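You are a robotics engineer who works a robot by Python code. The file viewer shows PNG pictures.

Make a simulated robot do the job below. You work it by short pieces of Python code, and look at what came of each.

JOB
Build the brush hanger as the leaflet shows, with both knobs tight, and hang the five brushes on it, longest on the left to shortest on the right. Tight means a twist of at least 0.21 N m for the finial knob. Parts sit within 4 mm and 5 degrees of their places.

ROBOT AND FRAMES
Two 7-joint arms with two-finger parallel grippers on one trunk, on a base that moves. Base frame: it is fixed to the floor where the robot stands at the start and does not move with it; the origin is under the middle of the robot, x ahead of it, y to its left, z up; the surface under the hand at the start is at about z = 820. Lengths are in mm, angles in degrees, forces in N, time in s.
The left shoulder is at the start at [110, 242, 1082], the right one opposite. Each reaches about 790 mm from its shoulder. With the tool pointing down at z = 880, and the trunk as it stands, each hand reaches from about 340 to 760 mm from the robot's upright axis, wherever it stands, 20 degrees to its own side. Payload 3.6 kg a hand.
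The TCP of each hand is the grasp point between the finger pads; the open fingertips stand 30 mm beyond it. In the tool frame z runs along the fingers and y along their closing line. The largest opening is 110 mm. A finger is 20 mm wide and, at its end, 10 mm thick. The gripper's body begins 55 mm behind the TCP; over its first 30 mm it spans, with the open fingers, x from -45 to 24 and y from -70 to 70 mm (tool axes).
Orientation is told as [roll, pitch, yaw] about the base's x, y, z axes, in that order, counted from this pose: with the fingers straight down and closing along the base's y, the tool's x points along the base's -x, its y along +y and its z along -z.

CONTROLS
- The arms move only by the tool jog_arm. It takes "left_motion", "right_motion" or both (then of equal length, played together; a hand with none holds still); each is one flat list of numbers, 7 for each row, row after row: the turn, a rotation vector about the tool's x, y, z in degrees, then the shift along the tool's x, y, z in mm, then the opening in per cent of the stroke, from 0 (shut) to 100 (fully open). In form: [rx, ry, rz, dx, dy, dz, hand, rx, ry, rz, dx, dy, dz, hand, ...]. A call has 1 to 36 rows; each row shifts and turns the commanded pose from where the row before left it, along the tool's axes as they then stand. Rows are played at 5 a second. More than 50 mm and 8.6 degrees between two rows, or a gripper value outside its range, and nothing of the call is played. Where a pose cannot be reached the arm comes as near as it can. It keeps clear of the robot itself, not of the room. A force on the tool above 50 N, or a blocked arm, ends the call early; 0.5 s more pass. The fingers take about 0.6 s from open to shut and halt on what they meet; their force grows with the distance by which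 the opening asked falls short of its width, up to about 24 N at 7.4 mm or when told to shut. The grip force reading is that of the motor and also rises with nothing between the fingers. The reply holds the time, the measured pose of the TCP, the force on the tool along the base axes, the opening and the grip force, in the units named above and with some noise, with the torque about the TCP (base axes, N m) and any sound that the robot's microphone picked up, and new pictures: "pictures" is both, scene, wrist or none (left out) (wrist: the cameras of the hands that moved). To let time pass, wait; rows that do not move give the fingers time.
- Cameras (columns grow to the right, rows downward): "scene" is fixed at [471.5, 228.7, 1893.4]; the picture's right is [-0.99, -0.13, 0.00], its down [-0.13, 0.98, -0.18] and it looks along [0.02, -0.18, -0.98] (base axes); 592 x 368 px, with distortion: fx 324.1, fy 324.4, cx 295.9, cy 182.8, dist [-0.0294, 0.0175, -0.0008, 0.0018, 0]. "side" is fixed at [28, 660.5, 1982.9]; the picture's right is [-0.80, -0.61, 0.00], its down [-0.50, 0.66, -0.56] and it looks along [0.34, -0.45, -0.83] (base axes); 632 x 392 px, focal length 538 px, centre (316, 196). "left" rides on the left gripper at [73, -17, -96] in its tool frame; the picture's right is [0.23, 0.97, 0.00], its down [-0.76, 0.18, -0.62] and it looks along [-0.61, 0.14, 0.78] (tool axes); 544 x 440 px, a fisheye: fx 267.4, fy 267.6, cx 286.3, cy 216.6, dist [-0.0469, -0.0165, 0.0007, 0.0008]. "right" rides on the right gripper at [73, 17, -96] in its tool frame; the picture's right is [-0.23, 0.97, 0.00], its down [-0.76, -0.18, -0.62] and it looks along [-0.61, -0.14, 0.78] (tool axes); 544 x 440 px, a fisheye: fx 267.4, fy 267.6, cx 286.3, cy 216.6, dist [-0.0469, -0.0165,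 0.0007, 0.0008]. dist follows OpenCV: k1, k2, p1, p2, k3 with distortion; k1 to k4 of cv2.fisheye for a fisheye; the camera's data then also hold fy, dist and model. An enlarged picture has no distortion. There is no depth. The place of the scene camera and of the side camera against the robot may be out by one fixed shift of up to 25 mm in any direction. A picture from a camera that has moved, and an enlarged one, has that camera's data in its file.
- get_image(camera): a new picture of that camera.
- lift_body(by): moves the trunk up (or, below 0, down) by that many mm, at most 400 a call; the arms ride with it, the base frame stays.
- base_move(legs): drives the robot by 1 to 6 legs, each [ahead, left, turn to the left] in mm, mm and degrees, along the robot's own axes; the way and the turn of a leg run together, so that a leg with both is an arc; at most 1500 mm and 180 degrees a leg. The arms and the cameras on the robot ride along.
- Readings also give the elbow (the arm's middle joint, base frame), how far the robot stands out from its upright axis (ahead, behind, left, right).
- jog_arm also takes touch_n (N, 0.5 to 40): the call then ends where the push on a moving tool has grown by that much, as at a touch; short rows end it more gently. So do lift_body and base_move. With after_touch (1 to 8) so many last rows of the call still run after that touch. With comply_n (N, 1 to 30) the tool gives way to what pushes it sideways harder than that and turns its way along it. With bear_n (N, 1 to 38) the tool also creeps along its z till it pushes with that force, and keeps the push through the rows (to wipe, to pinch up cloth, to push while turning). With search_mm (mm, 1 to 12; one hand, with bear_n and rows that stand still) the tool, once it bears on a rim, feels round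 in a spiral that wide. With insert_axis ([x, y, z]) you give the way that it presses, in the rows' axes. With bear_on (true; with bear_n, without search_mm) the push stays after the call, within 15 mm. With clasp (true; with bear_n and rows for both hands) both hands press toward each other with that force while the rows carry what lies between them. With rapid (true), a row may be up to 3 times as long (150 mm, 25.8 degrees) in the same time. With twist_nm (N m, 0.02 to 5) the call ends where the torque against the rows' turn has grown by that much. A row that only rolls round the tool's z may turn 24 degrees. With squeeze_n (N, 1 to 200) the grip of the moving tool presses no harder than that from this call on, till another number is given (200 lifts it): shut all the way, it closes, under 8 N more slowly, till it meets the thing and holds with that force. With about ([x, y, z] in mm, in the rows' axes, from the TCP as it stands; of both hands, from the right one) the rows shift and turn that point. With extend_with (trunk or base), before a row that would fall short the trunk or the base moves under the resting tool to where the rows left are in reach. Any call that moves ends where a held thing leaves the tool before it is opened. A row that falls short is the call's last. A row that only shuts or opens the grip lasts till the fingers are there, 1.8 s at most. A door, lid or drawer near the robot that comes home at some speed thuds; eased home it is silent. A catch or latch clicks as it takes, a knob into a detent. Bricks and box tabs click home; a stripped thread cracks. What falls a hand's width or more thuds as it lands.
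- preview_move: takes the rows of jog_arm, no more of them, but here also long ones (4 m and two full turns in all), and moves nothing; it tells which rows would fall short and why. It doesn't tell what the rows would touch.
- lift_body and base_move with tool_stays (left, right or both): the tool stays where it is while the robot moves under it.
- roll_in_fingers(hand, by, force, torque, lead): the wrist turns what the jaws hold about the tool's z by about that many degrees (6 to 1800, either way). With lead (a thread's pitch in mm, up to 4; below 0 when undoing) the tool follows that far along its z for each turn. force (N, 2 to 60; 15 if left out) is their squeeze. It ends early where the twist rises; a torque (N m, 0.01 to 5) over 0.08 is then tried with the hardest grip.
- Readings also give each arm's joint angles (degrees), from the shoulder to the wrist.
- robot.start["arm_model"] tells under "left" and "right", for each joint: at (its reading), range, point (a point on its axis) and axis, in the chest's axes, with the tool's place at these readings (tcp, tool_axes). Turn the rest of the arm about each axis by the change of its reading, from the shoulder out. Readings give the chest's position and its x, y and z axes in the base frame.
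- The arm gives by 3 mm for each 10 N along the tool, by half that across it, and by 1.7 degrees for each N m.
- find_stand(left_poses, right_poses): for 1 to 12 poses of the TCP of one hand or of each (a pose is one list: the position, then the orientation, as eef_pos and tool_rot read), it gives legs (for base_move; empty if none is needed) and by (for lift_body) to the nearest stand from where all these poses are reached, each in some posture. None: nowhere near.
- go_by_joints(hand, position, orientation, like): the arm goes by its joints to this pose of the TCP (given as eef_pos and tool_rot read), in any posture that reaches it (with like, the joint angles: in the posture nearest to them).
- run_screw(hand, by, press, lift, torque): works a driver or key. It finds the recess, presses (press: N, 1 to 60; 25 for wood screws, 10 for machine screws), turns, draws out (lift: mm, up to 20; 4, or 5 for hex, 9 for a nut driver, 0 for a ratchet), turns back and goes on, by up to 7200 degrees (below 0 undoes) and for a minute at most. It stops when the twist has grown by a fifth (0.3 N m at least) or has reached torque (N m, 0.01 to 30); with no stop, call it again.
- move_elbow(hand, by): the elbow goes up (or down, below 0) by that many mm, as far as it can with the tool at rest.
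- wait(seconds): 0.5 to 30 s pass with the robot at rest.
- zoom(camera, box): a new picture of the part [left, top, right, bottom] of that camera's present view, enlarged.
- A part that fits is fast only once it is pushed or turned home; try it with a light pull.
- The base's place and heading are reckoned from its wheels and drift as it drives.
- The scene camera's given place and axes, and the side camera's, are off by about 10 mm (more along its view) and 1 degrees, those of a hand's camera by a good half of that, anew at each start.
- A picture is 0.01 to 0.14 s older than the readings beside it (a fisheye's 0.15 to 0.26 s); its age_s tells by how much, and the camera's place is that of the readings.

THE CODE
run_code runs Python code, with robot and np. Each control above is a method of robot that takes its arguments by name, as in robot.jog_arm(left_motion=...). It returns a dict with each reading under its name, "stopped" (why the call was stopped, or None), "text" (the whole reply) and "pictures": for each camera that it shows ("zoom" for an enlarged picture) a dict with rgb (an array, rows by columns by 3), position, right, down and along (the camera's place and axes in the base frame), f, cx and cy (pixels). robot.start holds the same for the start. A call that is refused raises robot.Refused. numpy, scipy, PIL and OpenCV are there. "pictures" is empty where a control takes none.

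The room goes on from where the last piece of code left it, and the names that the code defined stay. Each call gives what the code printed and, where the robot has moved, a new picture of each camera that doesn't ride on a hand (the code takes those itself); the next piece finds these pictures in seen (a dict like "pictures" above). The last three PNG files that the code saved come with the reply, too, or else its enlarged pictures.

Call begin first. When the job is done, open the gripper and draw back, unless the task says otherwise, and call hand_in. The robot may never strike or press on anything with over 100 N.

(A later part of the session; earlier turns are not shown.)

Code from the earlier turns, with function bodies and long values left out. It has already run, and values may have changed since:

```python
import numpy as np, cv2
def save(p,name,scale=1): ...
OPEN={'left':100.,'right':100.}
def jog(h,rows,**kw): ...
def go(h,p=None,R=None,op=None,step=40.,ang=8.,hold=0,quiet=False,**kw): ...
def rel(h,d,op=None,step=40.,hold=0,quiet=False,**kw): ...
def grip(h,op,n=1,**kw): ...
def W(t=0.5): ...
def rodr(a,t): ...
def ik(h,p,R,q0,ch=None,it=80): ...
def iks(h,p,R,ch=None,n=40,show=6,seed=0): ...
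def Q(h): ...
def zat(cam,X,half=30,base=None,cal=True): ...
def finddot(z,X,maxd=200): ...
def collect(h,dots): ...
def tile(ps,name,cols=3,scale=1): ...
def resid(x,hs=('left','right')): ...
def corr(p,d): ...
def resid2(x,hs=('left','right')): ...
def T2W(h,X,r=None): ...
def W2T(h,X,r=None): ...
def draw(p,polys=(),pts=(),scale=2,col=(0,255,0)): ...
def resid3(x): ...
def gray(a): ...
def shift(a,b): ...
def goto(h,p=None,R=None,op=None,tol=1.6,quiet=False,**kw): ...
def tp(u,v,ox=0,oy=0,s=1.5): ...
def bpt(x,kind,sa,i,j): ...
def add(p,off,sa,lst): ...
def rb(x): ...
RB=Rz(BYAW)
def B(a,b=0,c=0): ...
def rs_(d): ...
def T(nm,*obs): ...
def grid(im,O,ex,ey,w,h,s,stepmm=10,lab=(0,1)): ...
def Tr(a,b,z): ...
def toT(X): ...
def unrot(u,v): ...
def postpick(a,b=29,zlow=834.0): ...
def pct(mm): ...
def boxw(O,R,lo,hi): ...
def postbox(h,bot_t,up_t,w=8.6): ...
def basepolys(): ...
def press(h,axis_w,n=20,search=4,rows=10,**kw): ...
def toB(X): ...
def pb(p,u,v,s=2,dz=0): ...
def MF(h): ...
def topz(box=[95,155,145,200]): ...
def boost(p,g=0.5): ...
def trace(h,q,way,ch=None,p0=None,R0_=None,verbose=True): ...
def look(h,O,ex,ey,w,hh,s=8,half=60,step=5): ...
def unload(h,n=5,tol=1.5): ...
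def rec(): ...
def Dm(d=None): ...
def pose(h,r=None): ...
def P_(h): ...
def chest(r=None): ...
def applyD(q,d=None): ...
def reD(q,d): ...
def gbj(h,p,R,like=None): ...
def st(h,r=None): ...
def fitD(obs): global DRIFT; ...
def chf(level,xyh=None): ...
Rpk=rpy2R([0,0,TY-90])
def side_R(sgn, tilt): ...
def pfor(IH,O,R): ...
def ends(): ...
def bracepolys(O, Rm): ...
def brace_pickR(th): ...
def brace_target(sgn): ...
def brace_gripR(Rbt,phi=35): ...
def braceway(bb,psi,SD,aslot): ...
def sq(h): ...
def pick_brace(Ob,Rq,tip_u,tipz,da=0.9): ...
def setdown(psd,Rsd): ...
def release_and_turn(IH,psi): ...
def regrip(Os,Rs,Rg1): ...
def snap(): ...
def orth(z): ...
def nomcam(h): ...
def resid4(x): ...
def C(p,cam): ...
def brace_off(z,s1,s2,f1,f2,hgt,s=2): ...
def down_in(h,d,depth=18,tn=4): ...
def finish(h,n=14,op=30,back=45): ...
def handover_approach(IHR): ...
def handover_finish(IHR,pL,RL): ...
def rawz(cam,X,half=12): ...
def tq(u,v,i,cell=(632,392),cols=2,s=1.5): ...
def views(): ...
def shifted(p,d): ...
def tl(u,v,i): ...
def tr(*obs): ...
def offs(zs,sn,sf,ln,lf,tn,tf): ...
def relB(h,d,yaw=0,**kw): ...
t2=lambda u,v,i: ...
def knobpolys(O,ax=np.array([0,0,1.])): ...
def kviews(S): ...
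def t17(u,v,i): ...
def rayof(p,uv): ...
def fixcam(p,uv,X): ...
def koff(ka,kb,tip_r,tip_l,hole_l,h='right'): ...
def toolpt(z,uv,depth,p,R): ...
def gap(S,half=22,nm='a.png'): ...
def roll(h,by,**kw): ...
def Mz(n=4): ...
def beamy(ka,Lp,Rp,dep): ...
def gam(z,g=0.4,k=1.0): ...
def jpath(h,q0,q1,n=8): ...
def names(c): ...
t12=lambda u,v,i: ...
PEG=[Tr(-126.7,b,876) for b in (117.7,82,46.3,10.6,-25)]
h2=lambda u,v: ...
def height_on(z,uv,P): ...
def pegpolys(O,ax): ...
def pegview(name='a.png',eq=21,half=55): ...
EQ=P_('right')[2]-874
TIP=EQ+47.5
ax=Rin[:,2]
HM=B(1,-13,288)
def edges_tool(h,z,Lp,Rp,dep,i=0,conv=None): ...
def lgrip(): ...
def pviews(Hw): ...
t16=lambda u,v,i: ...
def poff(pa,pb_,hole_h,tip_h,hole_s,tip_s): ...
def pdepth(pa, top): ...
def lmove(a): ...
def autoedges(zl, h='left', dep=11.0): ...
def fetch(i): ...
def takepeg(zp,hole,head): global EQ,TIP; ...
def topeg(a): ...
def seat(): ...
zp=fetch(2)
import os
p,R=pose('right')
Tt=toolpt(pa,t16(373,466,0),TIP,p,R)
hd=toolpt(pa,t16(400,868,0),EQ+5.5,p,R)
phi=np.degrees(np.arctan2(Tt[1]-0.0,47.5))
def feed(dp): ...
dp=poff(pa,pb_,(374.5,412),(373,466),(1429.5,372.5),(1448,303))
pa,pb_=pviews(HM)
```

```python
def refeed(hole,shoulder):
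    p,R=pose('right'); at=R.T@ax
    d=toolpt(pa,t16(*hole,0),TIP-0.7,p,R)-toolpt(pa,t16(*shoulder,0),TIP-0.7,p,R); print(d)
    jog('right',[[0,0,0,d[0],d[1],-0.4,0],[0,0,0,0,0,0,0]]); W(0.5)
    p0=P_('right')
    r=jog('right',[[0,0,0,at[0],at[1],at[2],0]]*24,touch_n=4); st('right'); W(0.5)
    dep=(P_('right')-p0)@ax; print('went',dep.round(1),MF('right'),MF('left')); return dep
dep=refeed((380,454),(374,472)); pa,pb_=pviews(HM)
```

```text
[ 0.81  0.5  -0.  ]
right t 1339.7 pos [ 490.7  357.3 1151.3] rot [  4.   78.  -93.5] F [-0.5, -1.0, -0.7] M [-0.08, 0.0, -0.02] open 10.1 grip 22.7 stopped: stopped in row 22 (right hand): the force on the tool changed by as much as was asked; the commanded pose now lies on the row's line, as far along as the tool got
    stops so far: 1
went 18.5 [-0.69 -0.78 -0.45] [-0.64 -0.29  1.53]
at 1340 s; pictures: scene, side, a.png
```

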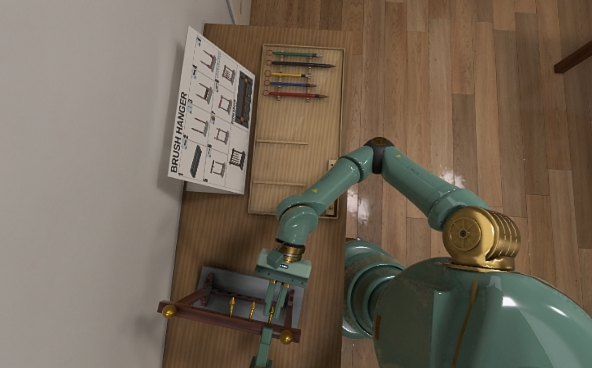

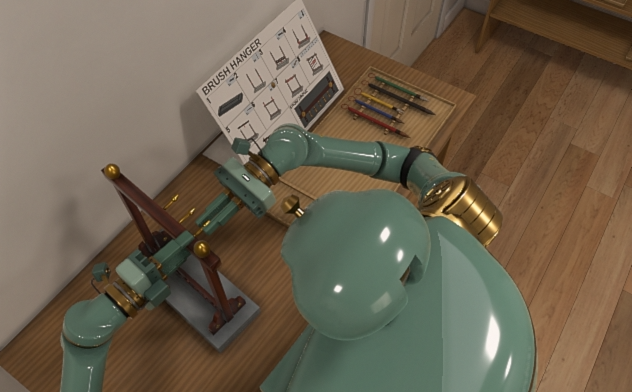

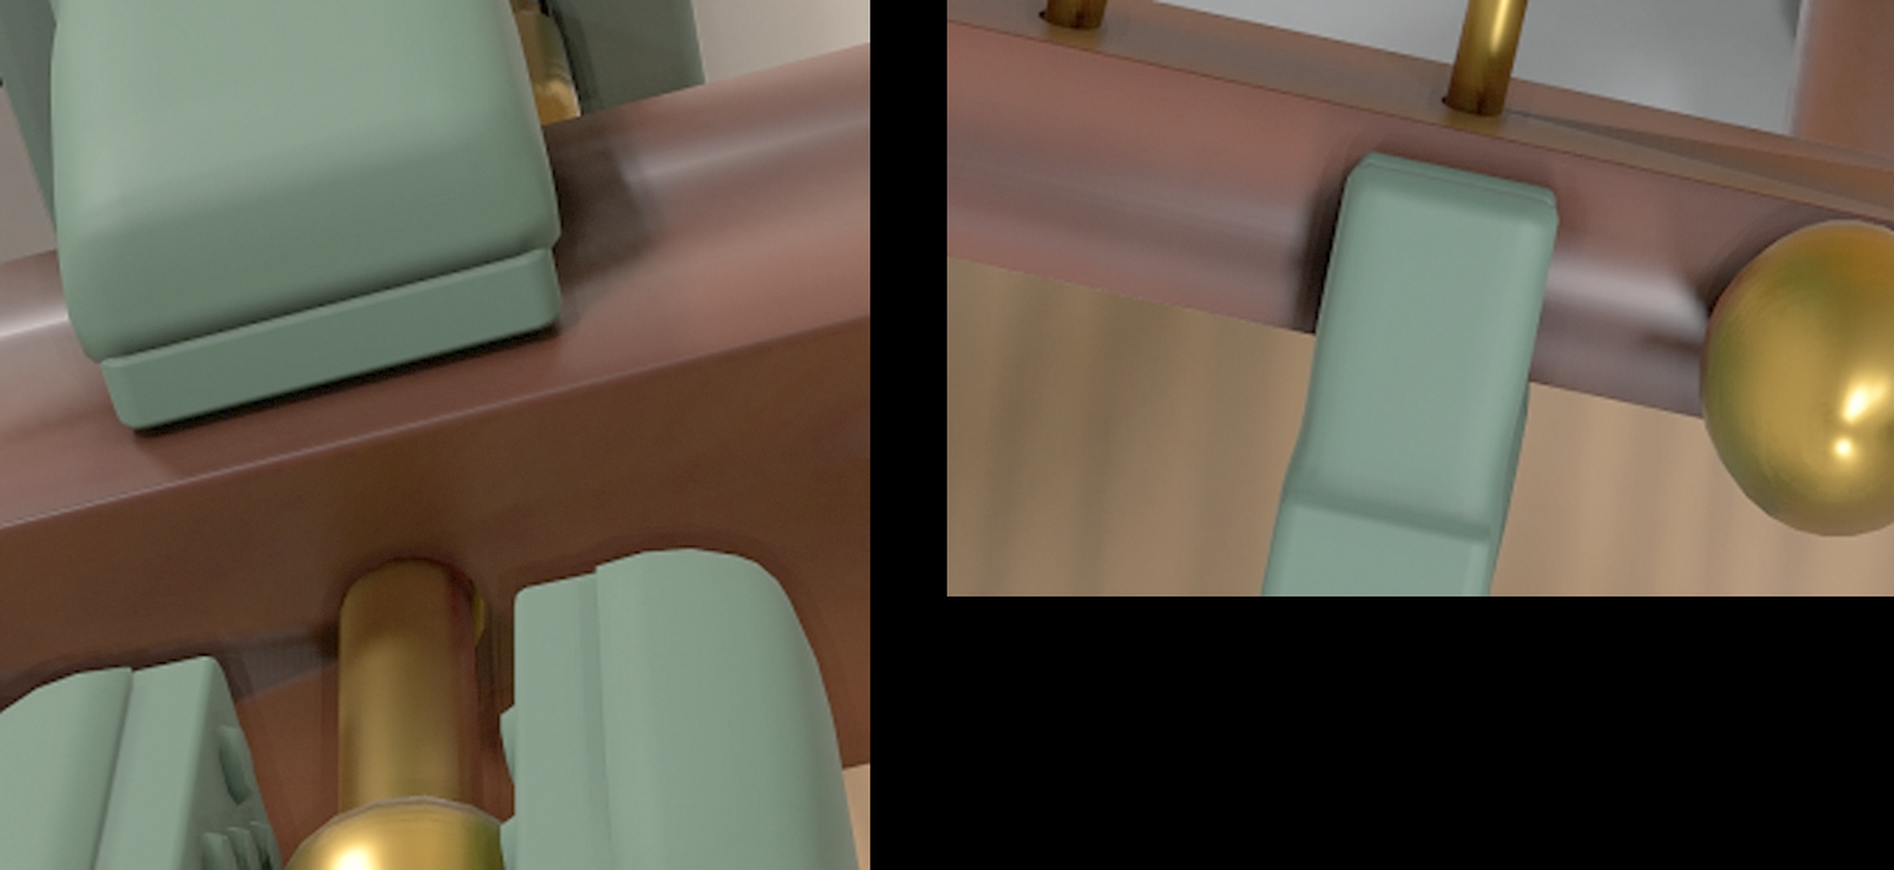

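```python
zs1=seat()
zl=lmove(42); lo,hi,o=autoedges(zl); save(zs1,'b.png',1.2)
if abs((lo+hi)/2)>0.7: rel('left',[0,0,(lo+hi)/2])
lgrip()
def fetch2(i):
    goto('right',B(toB(P_('right'))[0]*0.5,-200,300),side_R(1,40),op=pct(26),quiet=True)
    goto('right',[460,110,1040],Rpk,quiet=True)
    goto('right',PEG[i]+[1.0,-0.9,50],Rpk); print(Q('right'))
    go('right',PEG[i]+[1.0,-0.9,20],Rpk,step=7,touch_n=3); W(0.5)
    return pegview('a.png',eq=P_('right')[2]-874)
zp=fetch2(1)
```

```text
right t 1341.4 pos [ 491.5  358.8 1151.5] rot [  4.5  78.  -93.2] F [-1.1, -6.0, 0.8] M [-0.01, 0.03, -0.02] open 10.1 grip 22.0 stopped: None
    stops so far: 1
[-0.54 -6.13  0.53] [-0.93  5.53  1.41]
unloaded [ 492.   357.6 1152.6] [-0.27 -0.73 -0.25]
right t 1345.2 pos [ 491.5  357.3 1151.7] rot [  4.   78.1 -93.5] F [-0.3, -0.1, -0.8] M [0.03, 0.01, 0.01] open 22.3 grip 0.0 stopped: None
    stops so far: 1
left t 1348.4 pos [ 498.1  437.2 1140. ] rot [ 90.    0.1 176.3] F [0.3, 0.3, -0.1] M [0.01, -0.02, 0.01] open 39.9 grip 0.0 stopped: None
    stops so far: 1
left t 1352.1 pos [ 626.1  429.5 1138.5] rot [ 90.1   0.1 176.2] F [-0.6, 0.4, -0.3] M [0.02, 0.0, -0.01] open 39.9 grip 0.0 stopped: None
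    stops so far: 1
beam edges -11.2 13.4
left t 1353.1 pos [ 625.5  430.7 1140. ] rot [ 90.1   0.1 176.3] F [0.7, -0.1, 0.8] M [0.01, -0.02, 0.0] open 39.9 grip 0.0 stopped: None
    stops so far: 1
left t 1354.9 pos [ 625.5  430.8 1140.1] rot [ 90.    0.  176.3] F [-0.7, -0.3, 1.4] M [0.02, 0.0, -0.04] open 24.3 grip 5.4 stopped: None
    stops so far: 1
soft [-1.12 -0.03  1.44] 24.3
left t 1356.3 pos [ 625.7  430.8 1140.1] rot [ 90.    0.  176.3] F [-0.9, 0.5, 1.3] M [0.02, -0.04, 0.0] open 23.9 grip 23.8 stopped: None
    stops so far: 1
hard [-0.8   0.33  1.81] 23.9 [-0.02, 0.05, -0.01]
right t 1365.9 pos [368.7  72.5 927.9] rot [  0.1   0.2 -86.6] F [0.3, -0.2, 0.3] M [-0.03, 0.0, -0.02] open 26.2 grip 0.0 stopped: None
    stops so far: 1
[  45.9   80.2  -72.6  130.9 -141.7   85.8  -64.5]
right t 1367.7 pos [367.1  73.3 893.9] rot [ -0.   -0.2 -86. ] F [0.7, 0.4, -0.4] M [0.0, 0.0, -0.01] open 26.2 grip 0.0 stopped: None
    stops so far: 1
at 1368 s; pictures: scene, side, b.png, a.png
```

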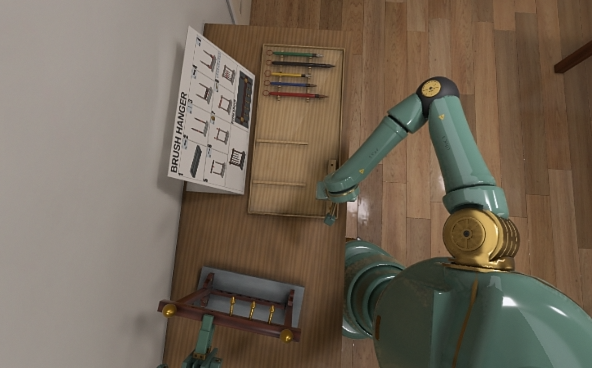

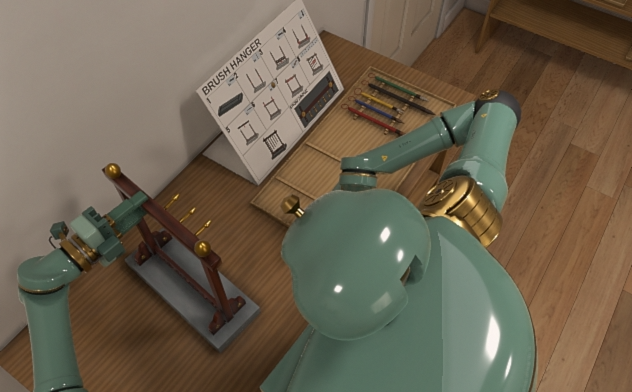

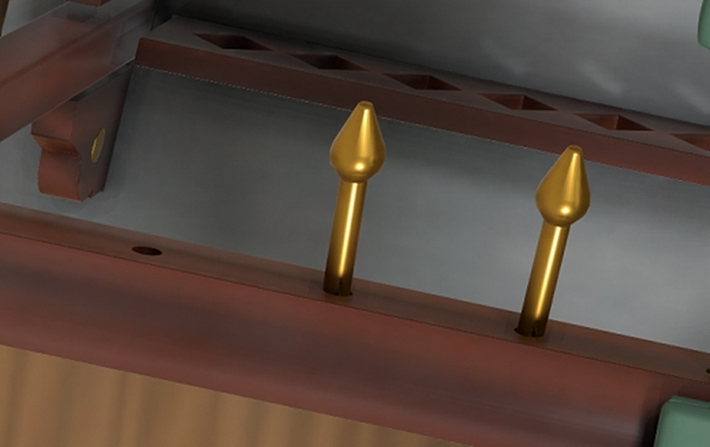

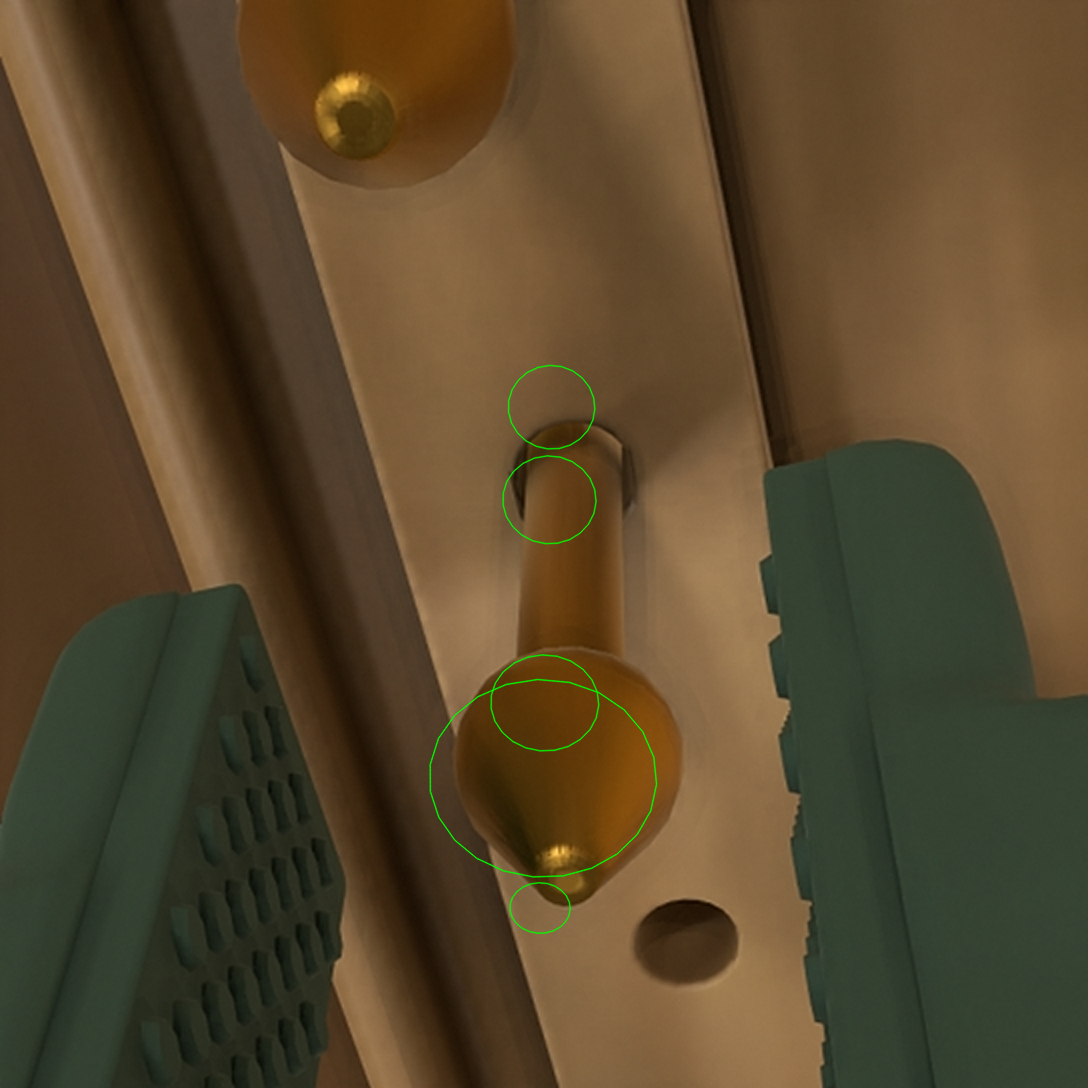

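```python
def take2(dy,dx=0,eq=22):
    global EQ,TIP
    jog('right',[[0,0,0,dx,dy,0,OPEN['right']],[0,0,0,0,0,0,OPEN['right']]]); W(0.5)
    grip('right',0,n=2,squeeze_n=7); W(0.5)
    grip('right',0,n=2,squeeze_n=200); W(0.5)
    EQ=eq; TIP=EQ+47.5
    r=rel('right',[0,0,30],step=5,touch_n=6,quiet=True); rel('right',[0,0,25],step=20); W(0.5)
take2(1.25,0.2,21.5)
pa,pb_=topeg(42)
```

```text
right t 1370.9 pos [369.6  74.  894.8] rot [  0.1  -0.2 -86. ] F [0.0, -1.6, 0.6] M [-0.02, -0.03, -0.03] open 11.0 grip 7.5 stopped: None
    stops so far: 1
right t 1371.9 pos [369.6  73.9 894.8] rot [ -0.   -0.2 -86. ] F [-0.3, -0.4, 1.0] M [0.03, -0.01, 0.01] open 10.2 grip 20.3 stopped: None
    stops so far: 1
right t 1374.9 pos [369.9  73.6 950.3] rot [  0.1  -0.2 -86. ] F [-0.5, -0.3, -0.1] M [-0.01, 0.01, 0.0] open 10.2 grip 20.7 stopped: None
    stops so far: 1
[ 52.2  32.2 -29.9  83.9 -89.4  84.  -84. ]
right t 1385.0 pos [ 617.4  321.7 1159.6] rot [ -0.3  78.  -93.9] F [0.2, 0.5, 0.1] M [0.0, 0.01, 0.0] open 10.2 grip 20.5 stopped: None
    stops so far: 1
at 1386 s; pictures: scene, side, a.png
```

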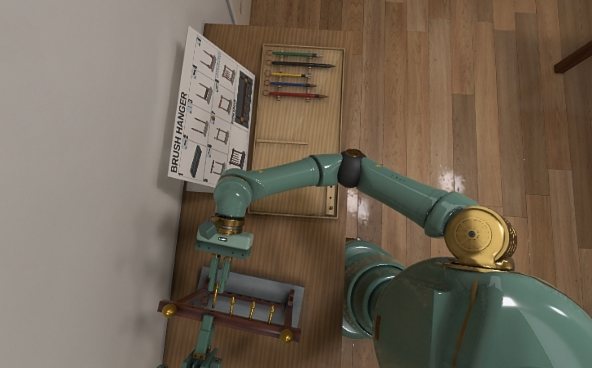

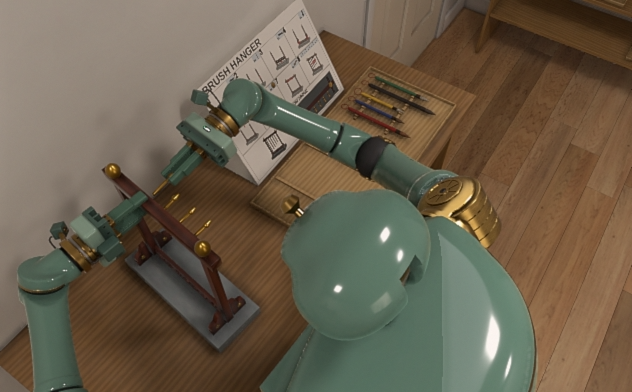

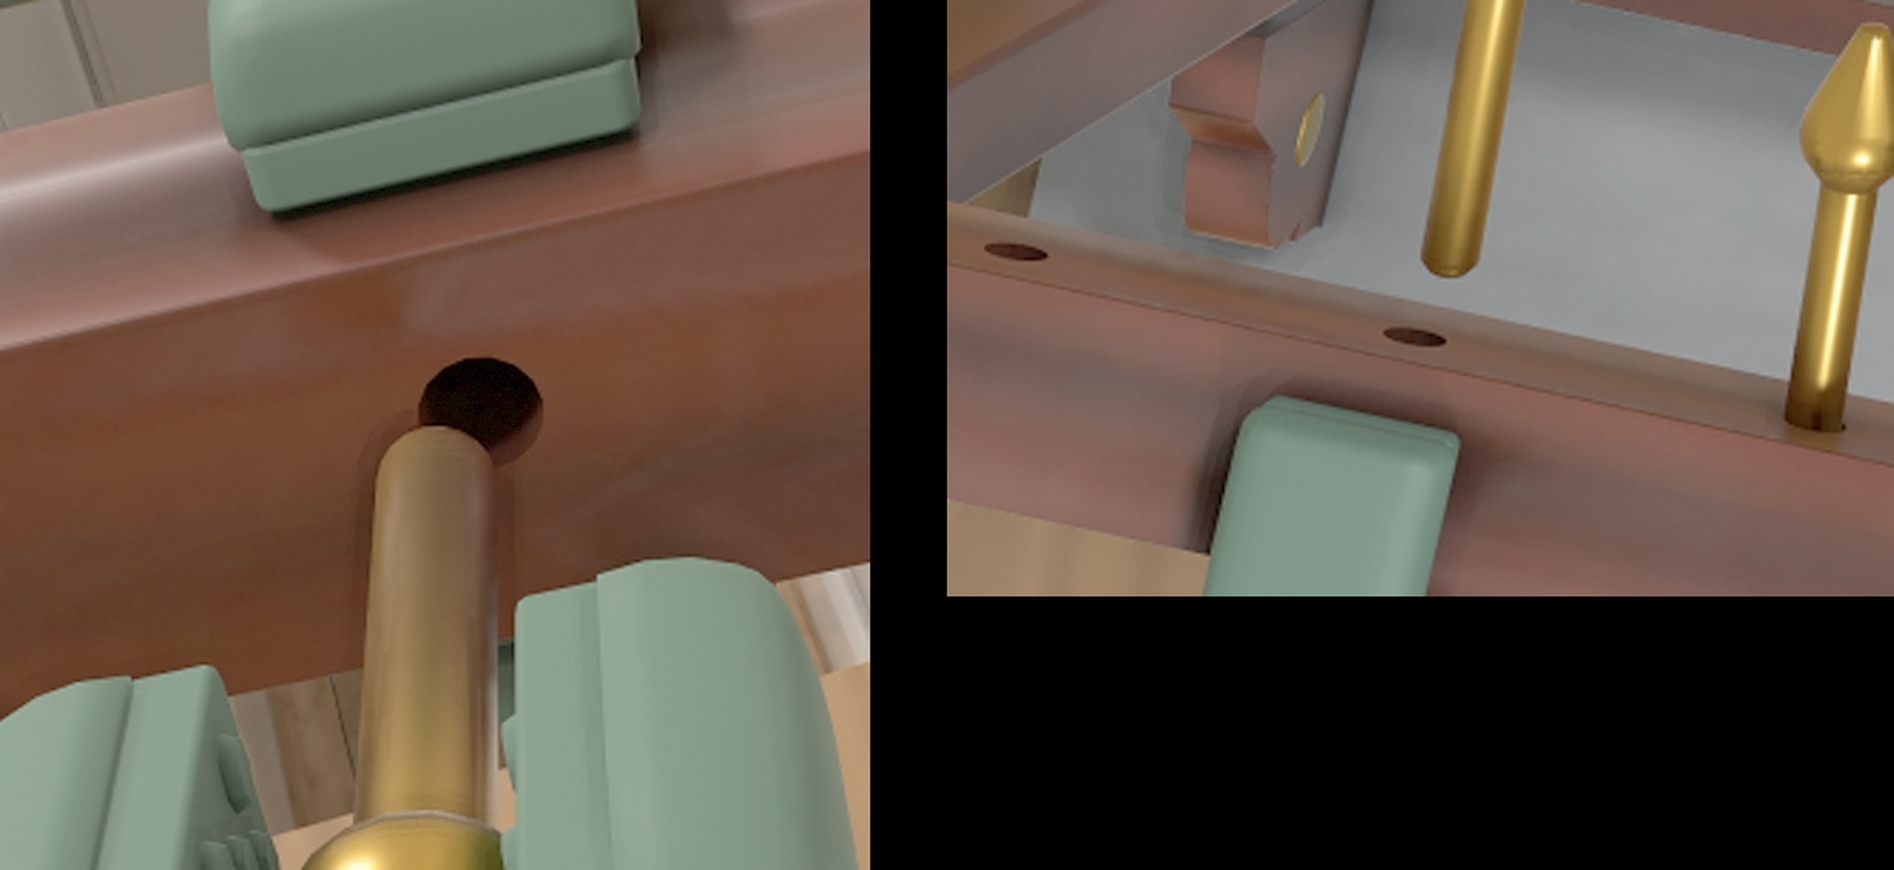

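```python
dp=poff(pa,pb_,(481,413),(436,471),(1414,337),(1448,275))
dep=feed(dp+np.array([0.45,0,0])); pa,pb_=pviews(HM)
```

```text
tip in tool [-0.45 -0.12 69.  ] hole-tip (tool) [-0.29  2.25  7.07] res [0.04 0.04] hole B [ 44.6 -12.3 290.2]
right t 1391.9 pos [ 620.5  346.9 1152.8] rot [ -0.5  78.2 -93.9] F [-0.6, -0.7, 0.0] M [0.05, 0.02, 0.05] open 10.2 grip 20.5 stopped: stopped in row 23 (right hand): the force on the tool changed by as much as was asked; the commanded pose now lies on the row's line, as far along as the tool got
    stops so far: 1
past the face 20.1 [-1.54 -0.92  0.45] [0.43 0.74 2.15]
at 1392 s; pictures: scene, side, a.png
```

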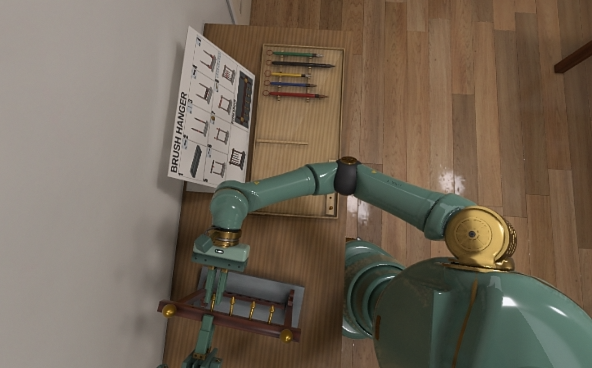

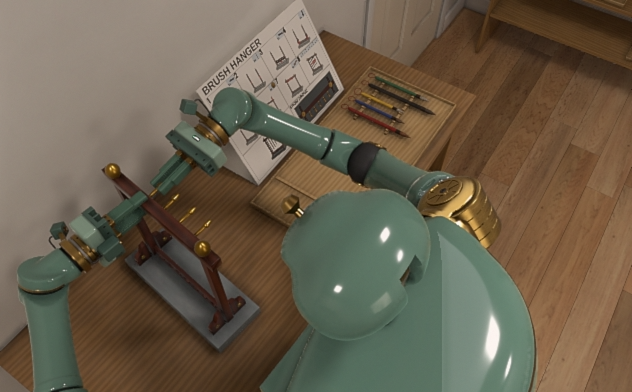

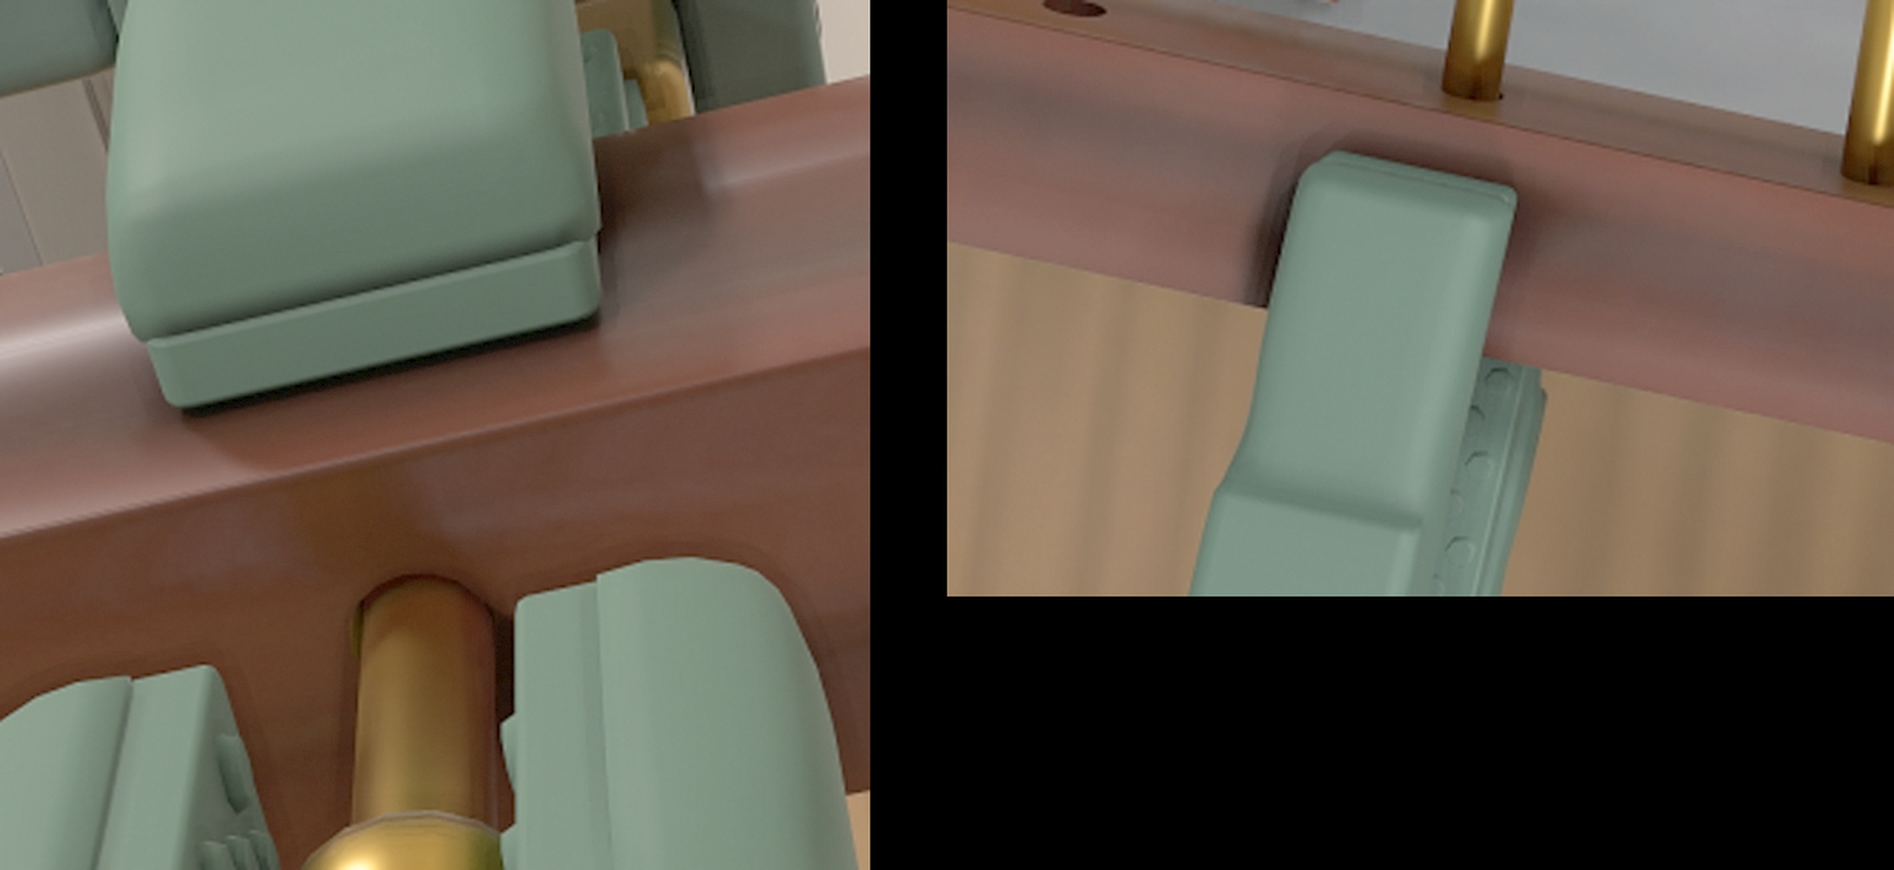

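```python
zs1=seat()
zl=lmove(83); lo,hi,o=autoedges(zl); print(Q('left'))
if abs((lo+hi)/2)>0.7: rel('left',[0,0,(lo+hi)/2])
lgrip()
zp=fetch2(0)
```

```text
right t 1393.6 pos [ 621.3  347.7 1153. ] rot [ -0.1  78.1 -93.8] F [-1.7, -6.9, 2.3] M [0.05, 0.02, 0.01] open 10.2 grip 20.4 stopped: None
    stops so far: 1
[-1.55 -6.05  2.32] [0.   5.61 1.24]
unloaded [ 621.   345.7 1154.3] [ 1.02  0.11 -0.49]
right t 1399.6 pos [ 620.6  345.4 1154.6] rot [ -0.3  78.  -94. ] F [0.5, 0.5, 0.9] M [0.01, 0.03, -0.03] open 22.3 grip 0.0 stopped: None
    stops so far: 1
left t 1402.5 pos [ 626.8  430.3 1140.4] rot [ 90.    0.  176.2] F [-0.5, -0.1, -0.2] M [-0.01, 0.0, 0.01] open 40.0 grip 0.0 stopped: None
    stops so far: 1
left t 1406.8 pos [ 665.9  427.9 1141.1] rot [ 90.   -0.1 176.7] F [-0.2, -0.5, -0.3] M [0.0, -0.01, -0.01] open 40.0 grip 0.1 stopped: None
    stops so far: 1
beam edges -14.2 7.9
[ 67.8  15.9 -54.8  50.3 -60.6  80.7 -20.5]
left t 1407.8 pos [ 665.2  428.2 1139.2] rot [ 90.1  -0.1 176.8] F [0.0, -0.1, -0.7] M [-0.01, -0.03, 0.01] open 40.0 grip 0.1 stopped: None
    stops so far: 1
left t 1409.6 pos [ 664.1  429.  1139.9] rot [ 90.2  -0.1 176.7] F [-0.4, 0.1, 3.2] M [-0.01, -0.03, 0.01] open 24.2 grip 4.2 stopped: None
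    stops so far: 1
soft [-1.05  0.27  2.6 ] 24.2
left t 1410.8 pos [ 663.7  428.9 1139.9] rot [ 90.3  -0.1 176.7] F [0.7, 1.0, 3.9] M [0.04, 0.05, 0.01] open 23.6 grip 23.5 stopped: None
    stops so far: 1
hard [0.51 0.52 3.8 ] 23.6 [0.07, 0.01, -0.03]
right t 1421.0 pos [368.2 110.8 925.4] rot [ -0.   -0.1 -86.1] F [-0.2, -0.4, 0.1] M [0.02, -0.01, 0.0] open 26.7 grip 0.1 stopped: None
    stops so far: 1
[  46.8   74.   -73.6  133.1 -147.5   92.4  -60.4]
right t 1422.7 pos [365.2 107.  895.7] rot [ -0.   -0.1 -86.1] F [0.0, 0.3, 0.1] M [-0.01, 0.04, 0.01] open 26.7 grip 0.0 stopped: None
    stops so far: 1
at 1423 s; pictures: scene, side, a.png
```

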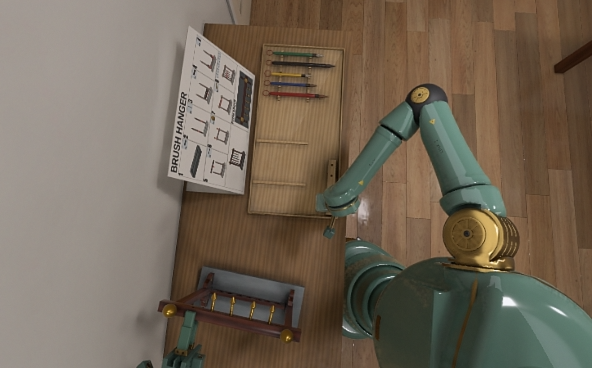

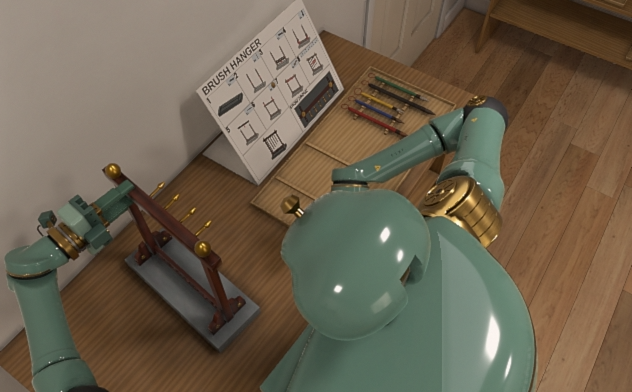

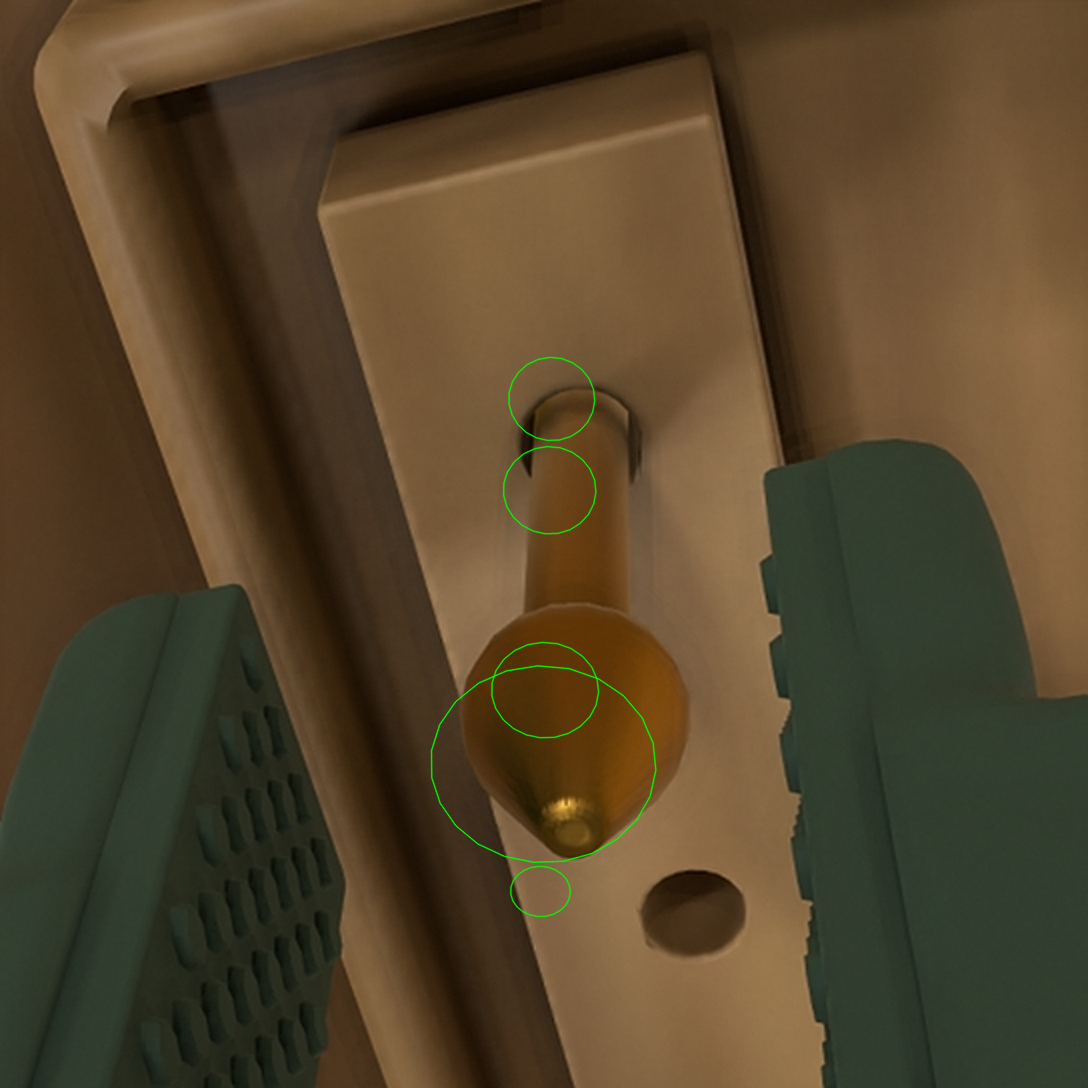

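```python
p,R=pose('right'); d=toolpt(zp,h2(575,711),21.7,p,R); print(d)
take2(d[1]+0.1,d[0],21.7)
pa,pb_=topeg(84.5)
```

```text
[ 2.57  2.26 21.7 ]
right t 1426.0 pos [366.5 110.4 895.6] rot [  0.1   0.3 -86.4] F [0.5, 0.1, 1.5] M [0.01, -0.04, 0.0] open 10.9 grip 8.2 stopped: None
    stops so far: 1
right t 1427.0 pos [366.5 110.4 895.6] rot [  0.1   0.3 -86.4] F [-0.3, -0.2, 1.4] M [0.03, 0.01, 0.02] open 10.6 grip 20.9 stopped: None
    stops so far: 1
right t 1430.0 pos [366.9 112.6 951.6] rot [  0.1   0.3 -86.4] F [0.1, 0.6, -1.0] M [0.02, -0.05, 0.0] open 10.6 grip 21.1 stopped: None
    stops so far: 1
[ 58.8  26.6 -30.4  69.2 -92.8  89.9 -91.9]
right t 1441.8 pos [ 657.9  314.8 1158.9] rot [  0.1  77.9 -93.8] F [-0.7, -0.9, 0.5] M [0.01, -0.02, 0.01] open 10.6 grip 20.9 stopped: None
    stops so far: 1
at 1442 s; pictures: scene, side, a.png
```

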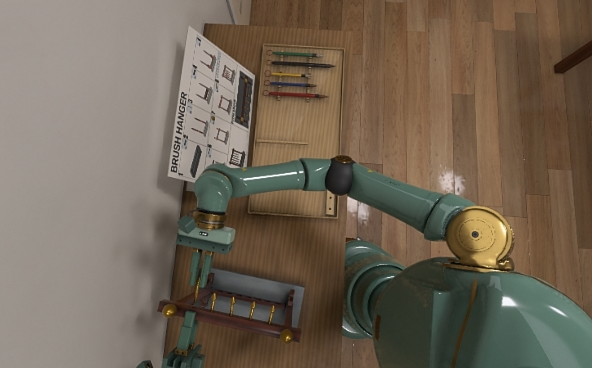

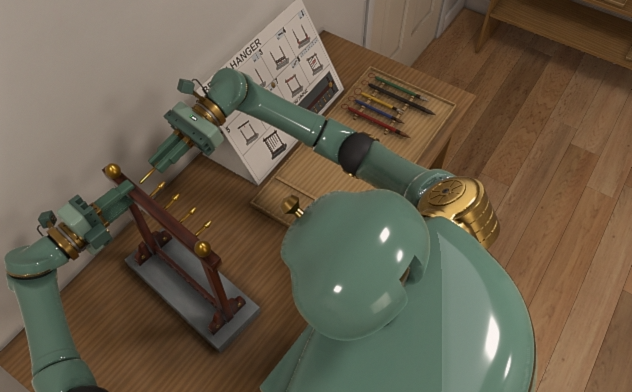

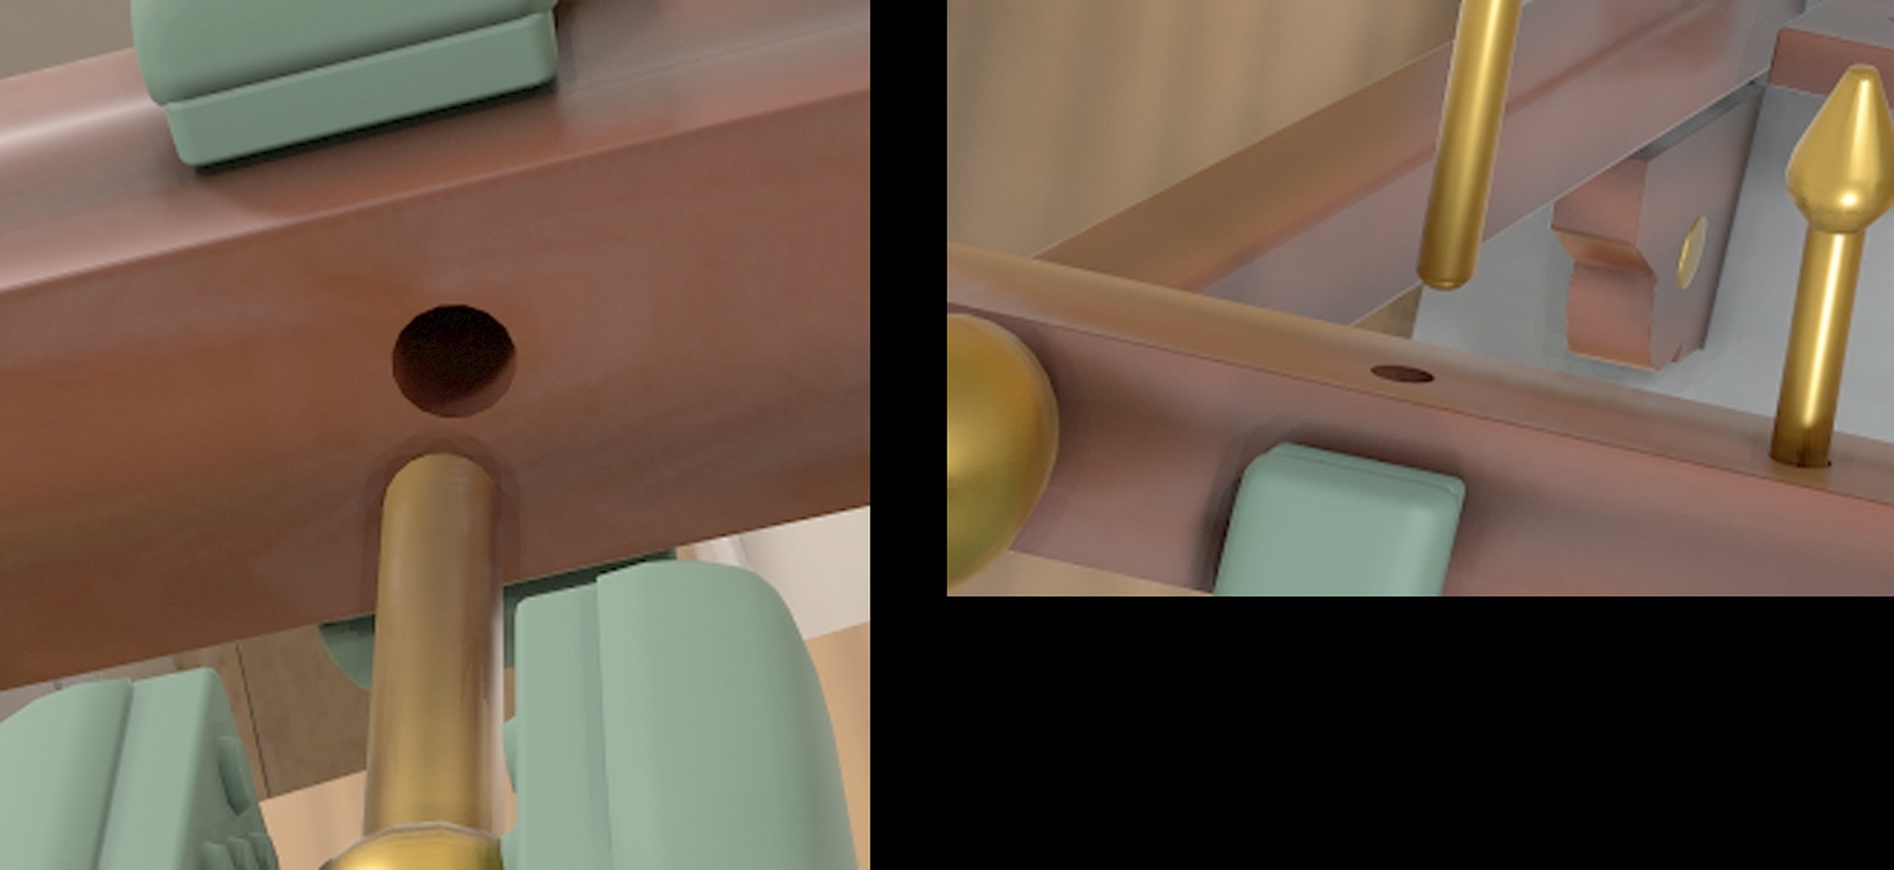

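```python
dp=poff(pa,pb_,(454,361),(442,498),(1402,374),(1444,288))
dep=feed(dp+np.array([0.45,0,0])); pa,pb_=pviews(HM)
```

```text
tip in tool [-1.85 -0.15 69.2 ] hole-tip (tool) [3.8  1.5  7.76] res [0.05 0.05] hole B [ 85.1 -14.7 291.3]
right t 1447.7 pos [ 662.4  334.5 1159.2] rot [  0.4  78.1 -93.6] F [0.0, -0.5, -0.2] M [0.0, 0.02, 0.01] open 10.6 grip 20.8 stopped: stopped in row 17 (right hand): the force on the tool changed by as much as was asked; the commanded pose now lies on the row's line, as far along as the tool got
    stops so far: 1
past the face 12.4 [0.22 0.11 0.02] [-1.17  0.    1.19]
at 1448 s; pictures: scene, side, a.png
```

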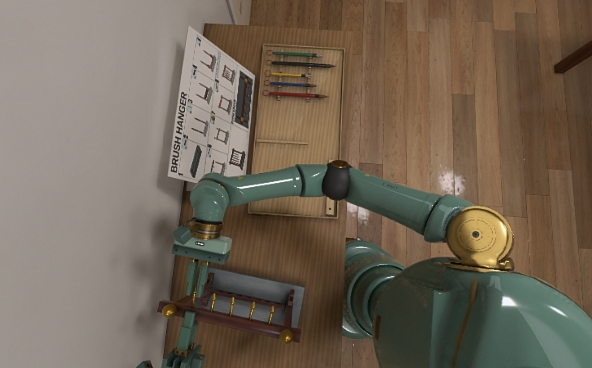

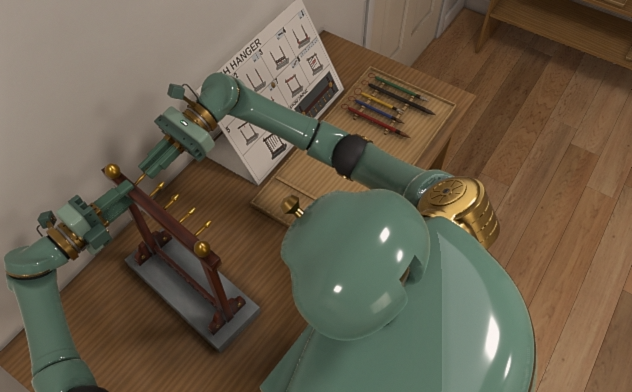

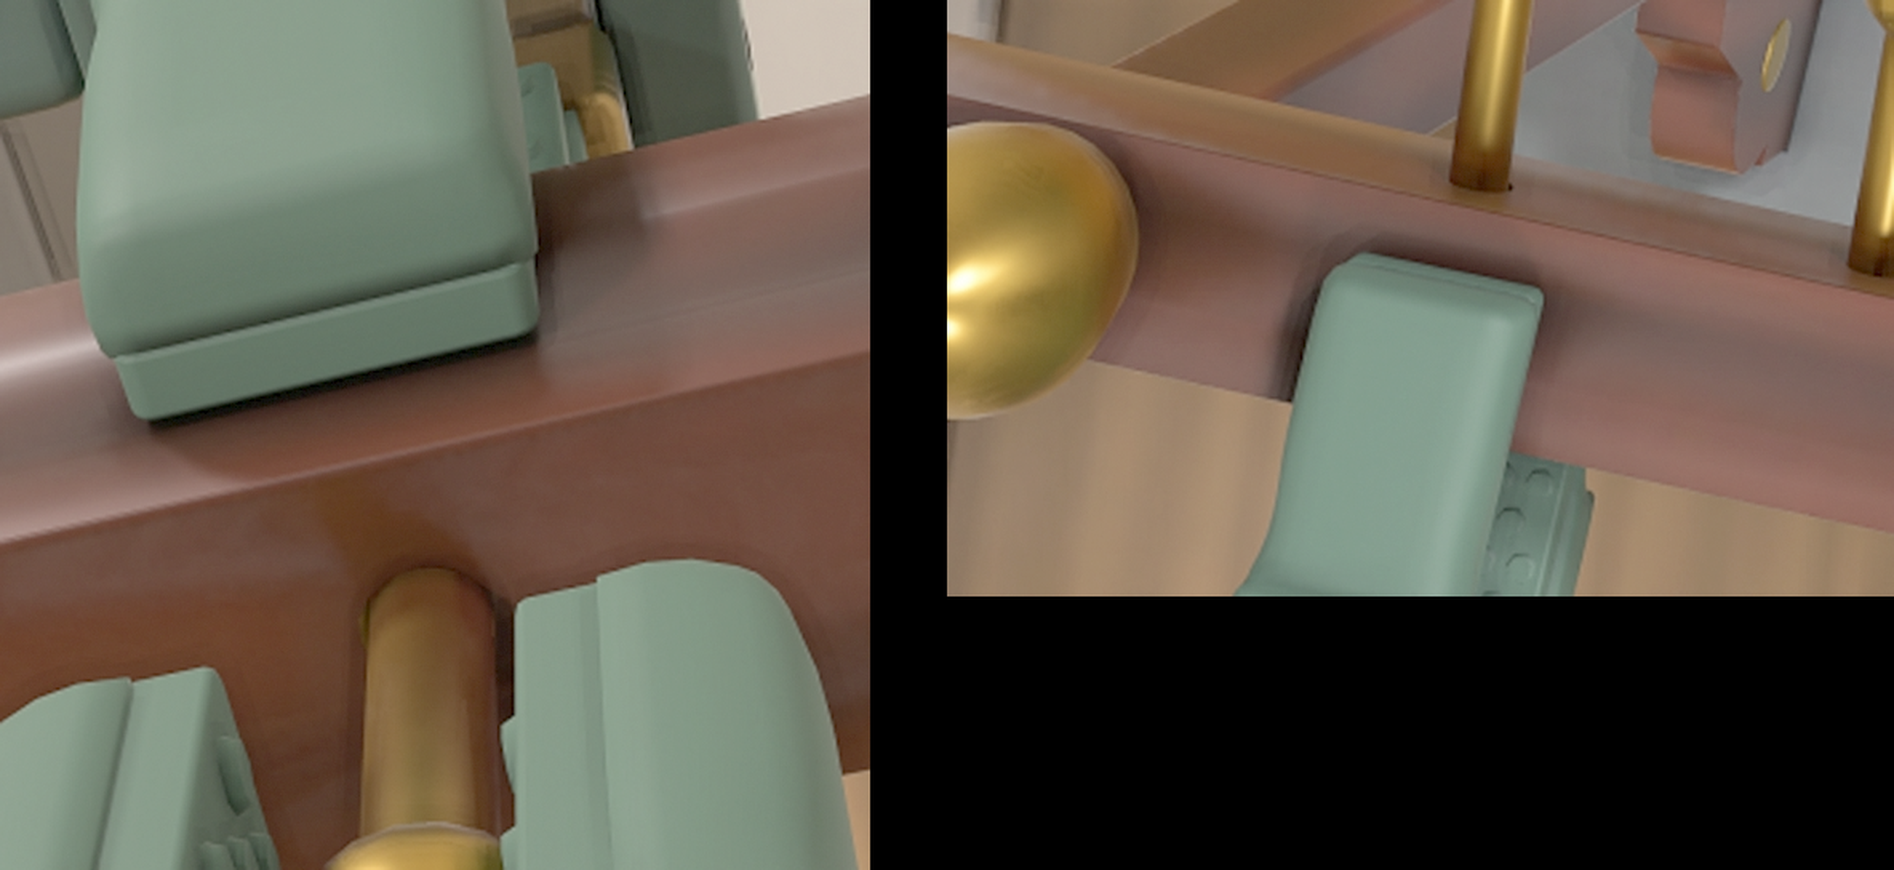

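```python
jog('right',[[0,0,0,-0.9,-0.3,0,0],[0,0,0,0,0,0,0]]); W(0.5)
p0=P_('right')
r=jog('right',[[0,0,0,0,0,1,0]]*12,touch_n=4); W(0.5); print('went',(P_('right')-p0)@ax, r['stopped'])
zs1=seat()
grip('left',pct(40),n=3); rel('left',RB@np.array([0,60,0]),step=15)
goto('right',B(20,-200,300),side_R(1,40)); W(0.5)
zs1=zat('scene',HM+[0,-10,5],half=36); save(zs1,'a.png',3)
```

```text
went 8.159134100029132 stopped in row 11 (right hand): the force on the tool changed by as much as was asked; the commanded pose now lies on the row's line, as far along as the tool got
right t 1453.8 pos [ 663.5  347.1 1155.2] rot [  0.5  78.  -93.6] F [-0.7, -7.3, 2.1] M [0.0, 0.01, -0.05] open 10.6 grip 21.0 stopped: None
    stops so far: 1
[-0.02 -6.86  2.61] [-1.56  6.41  1.45]
unloaded [ 662.3  345.2 1155.6] [ 0.5  -1.05 -1.35]
right t 1457.8 pos [ 662.5  345.2 1156. ] rot [  0.1  77.7 -93.9] F [0.7, -0.3, 0.1] M [0.01, 0.0, 0.02] open 22.4 grip 0.1 stopped: None
    stops so far: 1
left t 1460.7 pos [ 665.3  430.4 1140.2] rot [ 90.4  -0.1 176.6] F [0.2, -0.3, 0.1] M [-0.02, -0.02, -0.03] open 39.8 grip 0.2 stopped: None
    stops so far: 1
left t 1462.0 pos [ 667.5  488.7 1140.1] rot [ 90.3  -0.2 176.7] F [0.4, -0.7, 0.0] M [0.01, -0.02, 0.02] open 39.8 grip 0.0 stopped: None
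    stops so far: 1
right t 1464.0 pos [ 586.7  209.2 1152.8] rot [ -0.1  50.  -94. ] F [-0.5, -0.4, 0.6] M [-0.01, -0.03, 0.03] open 22.4 grip 0.0 stopped: None
    stops so far: 1
at 1465 s; pictures: scene, side, a.png
```

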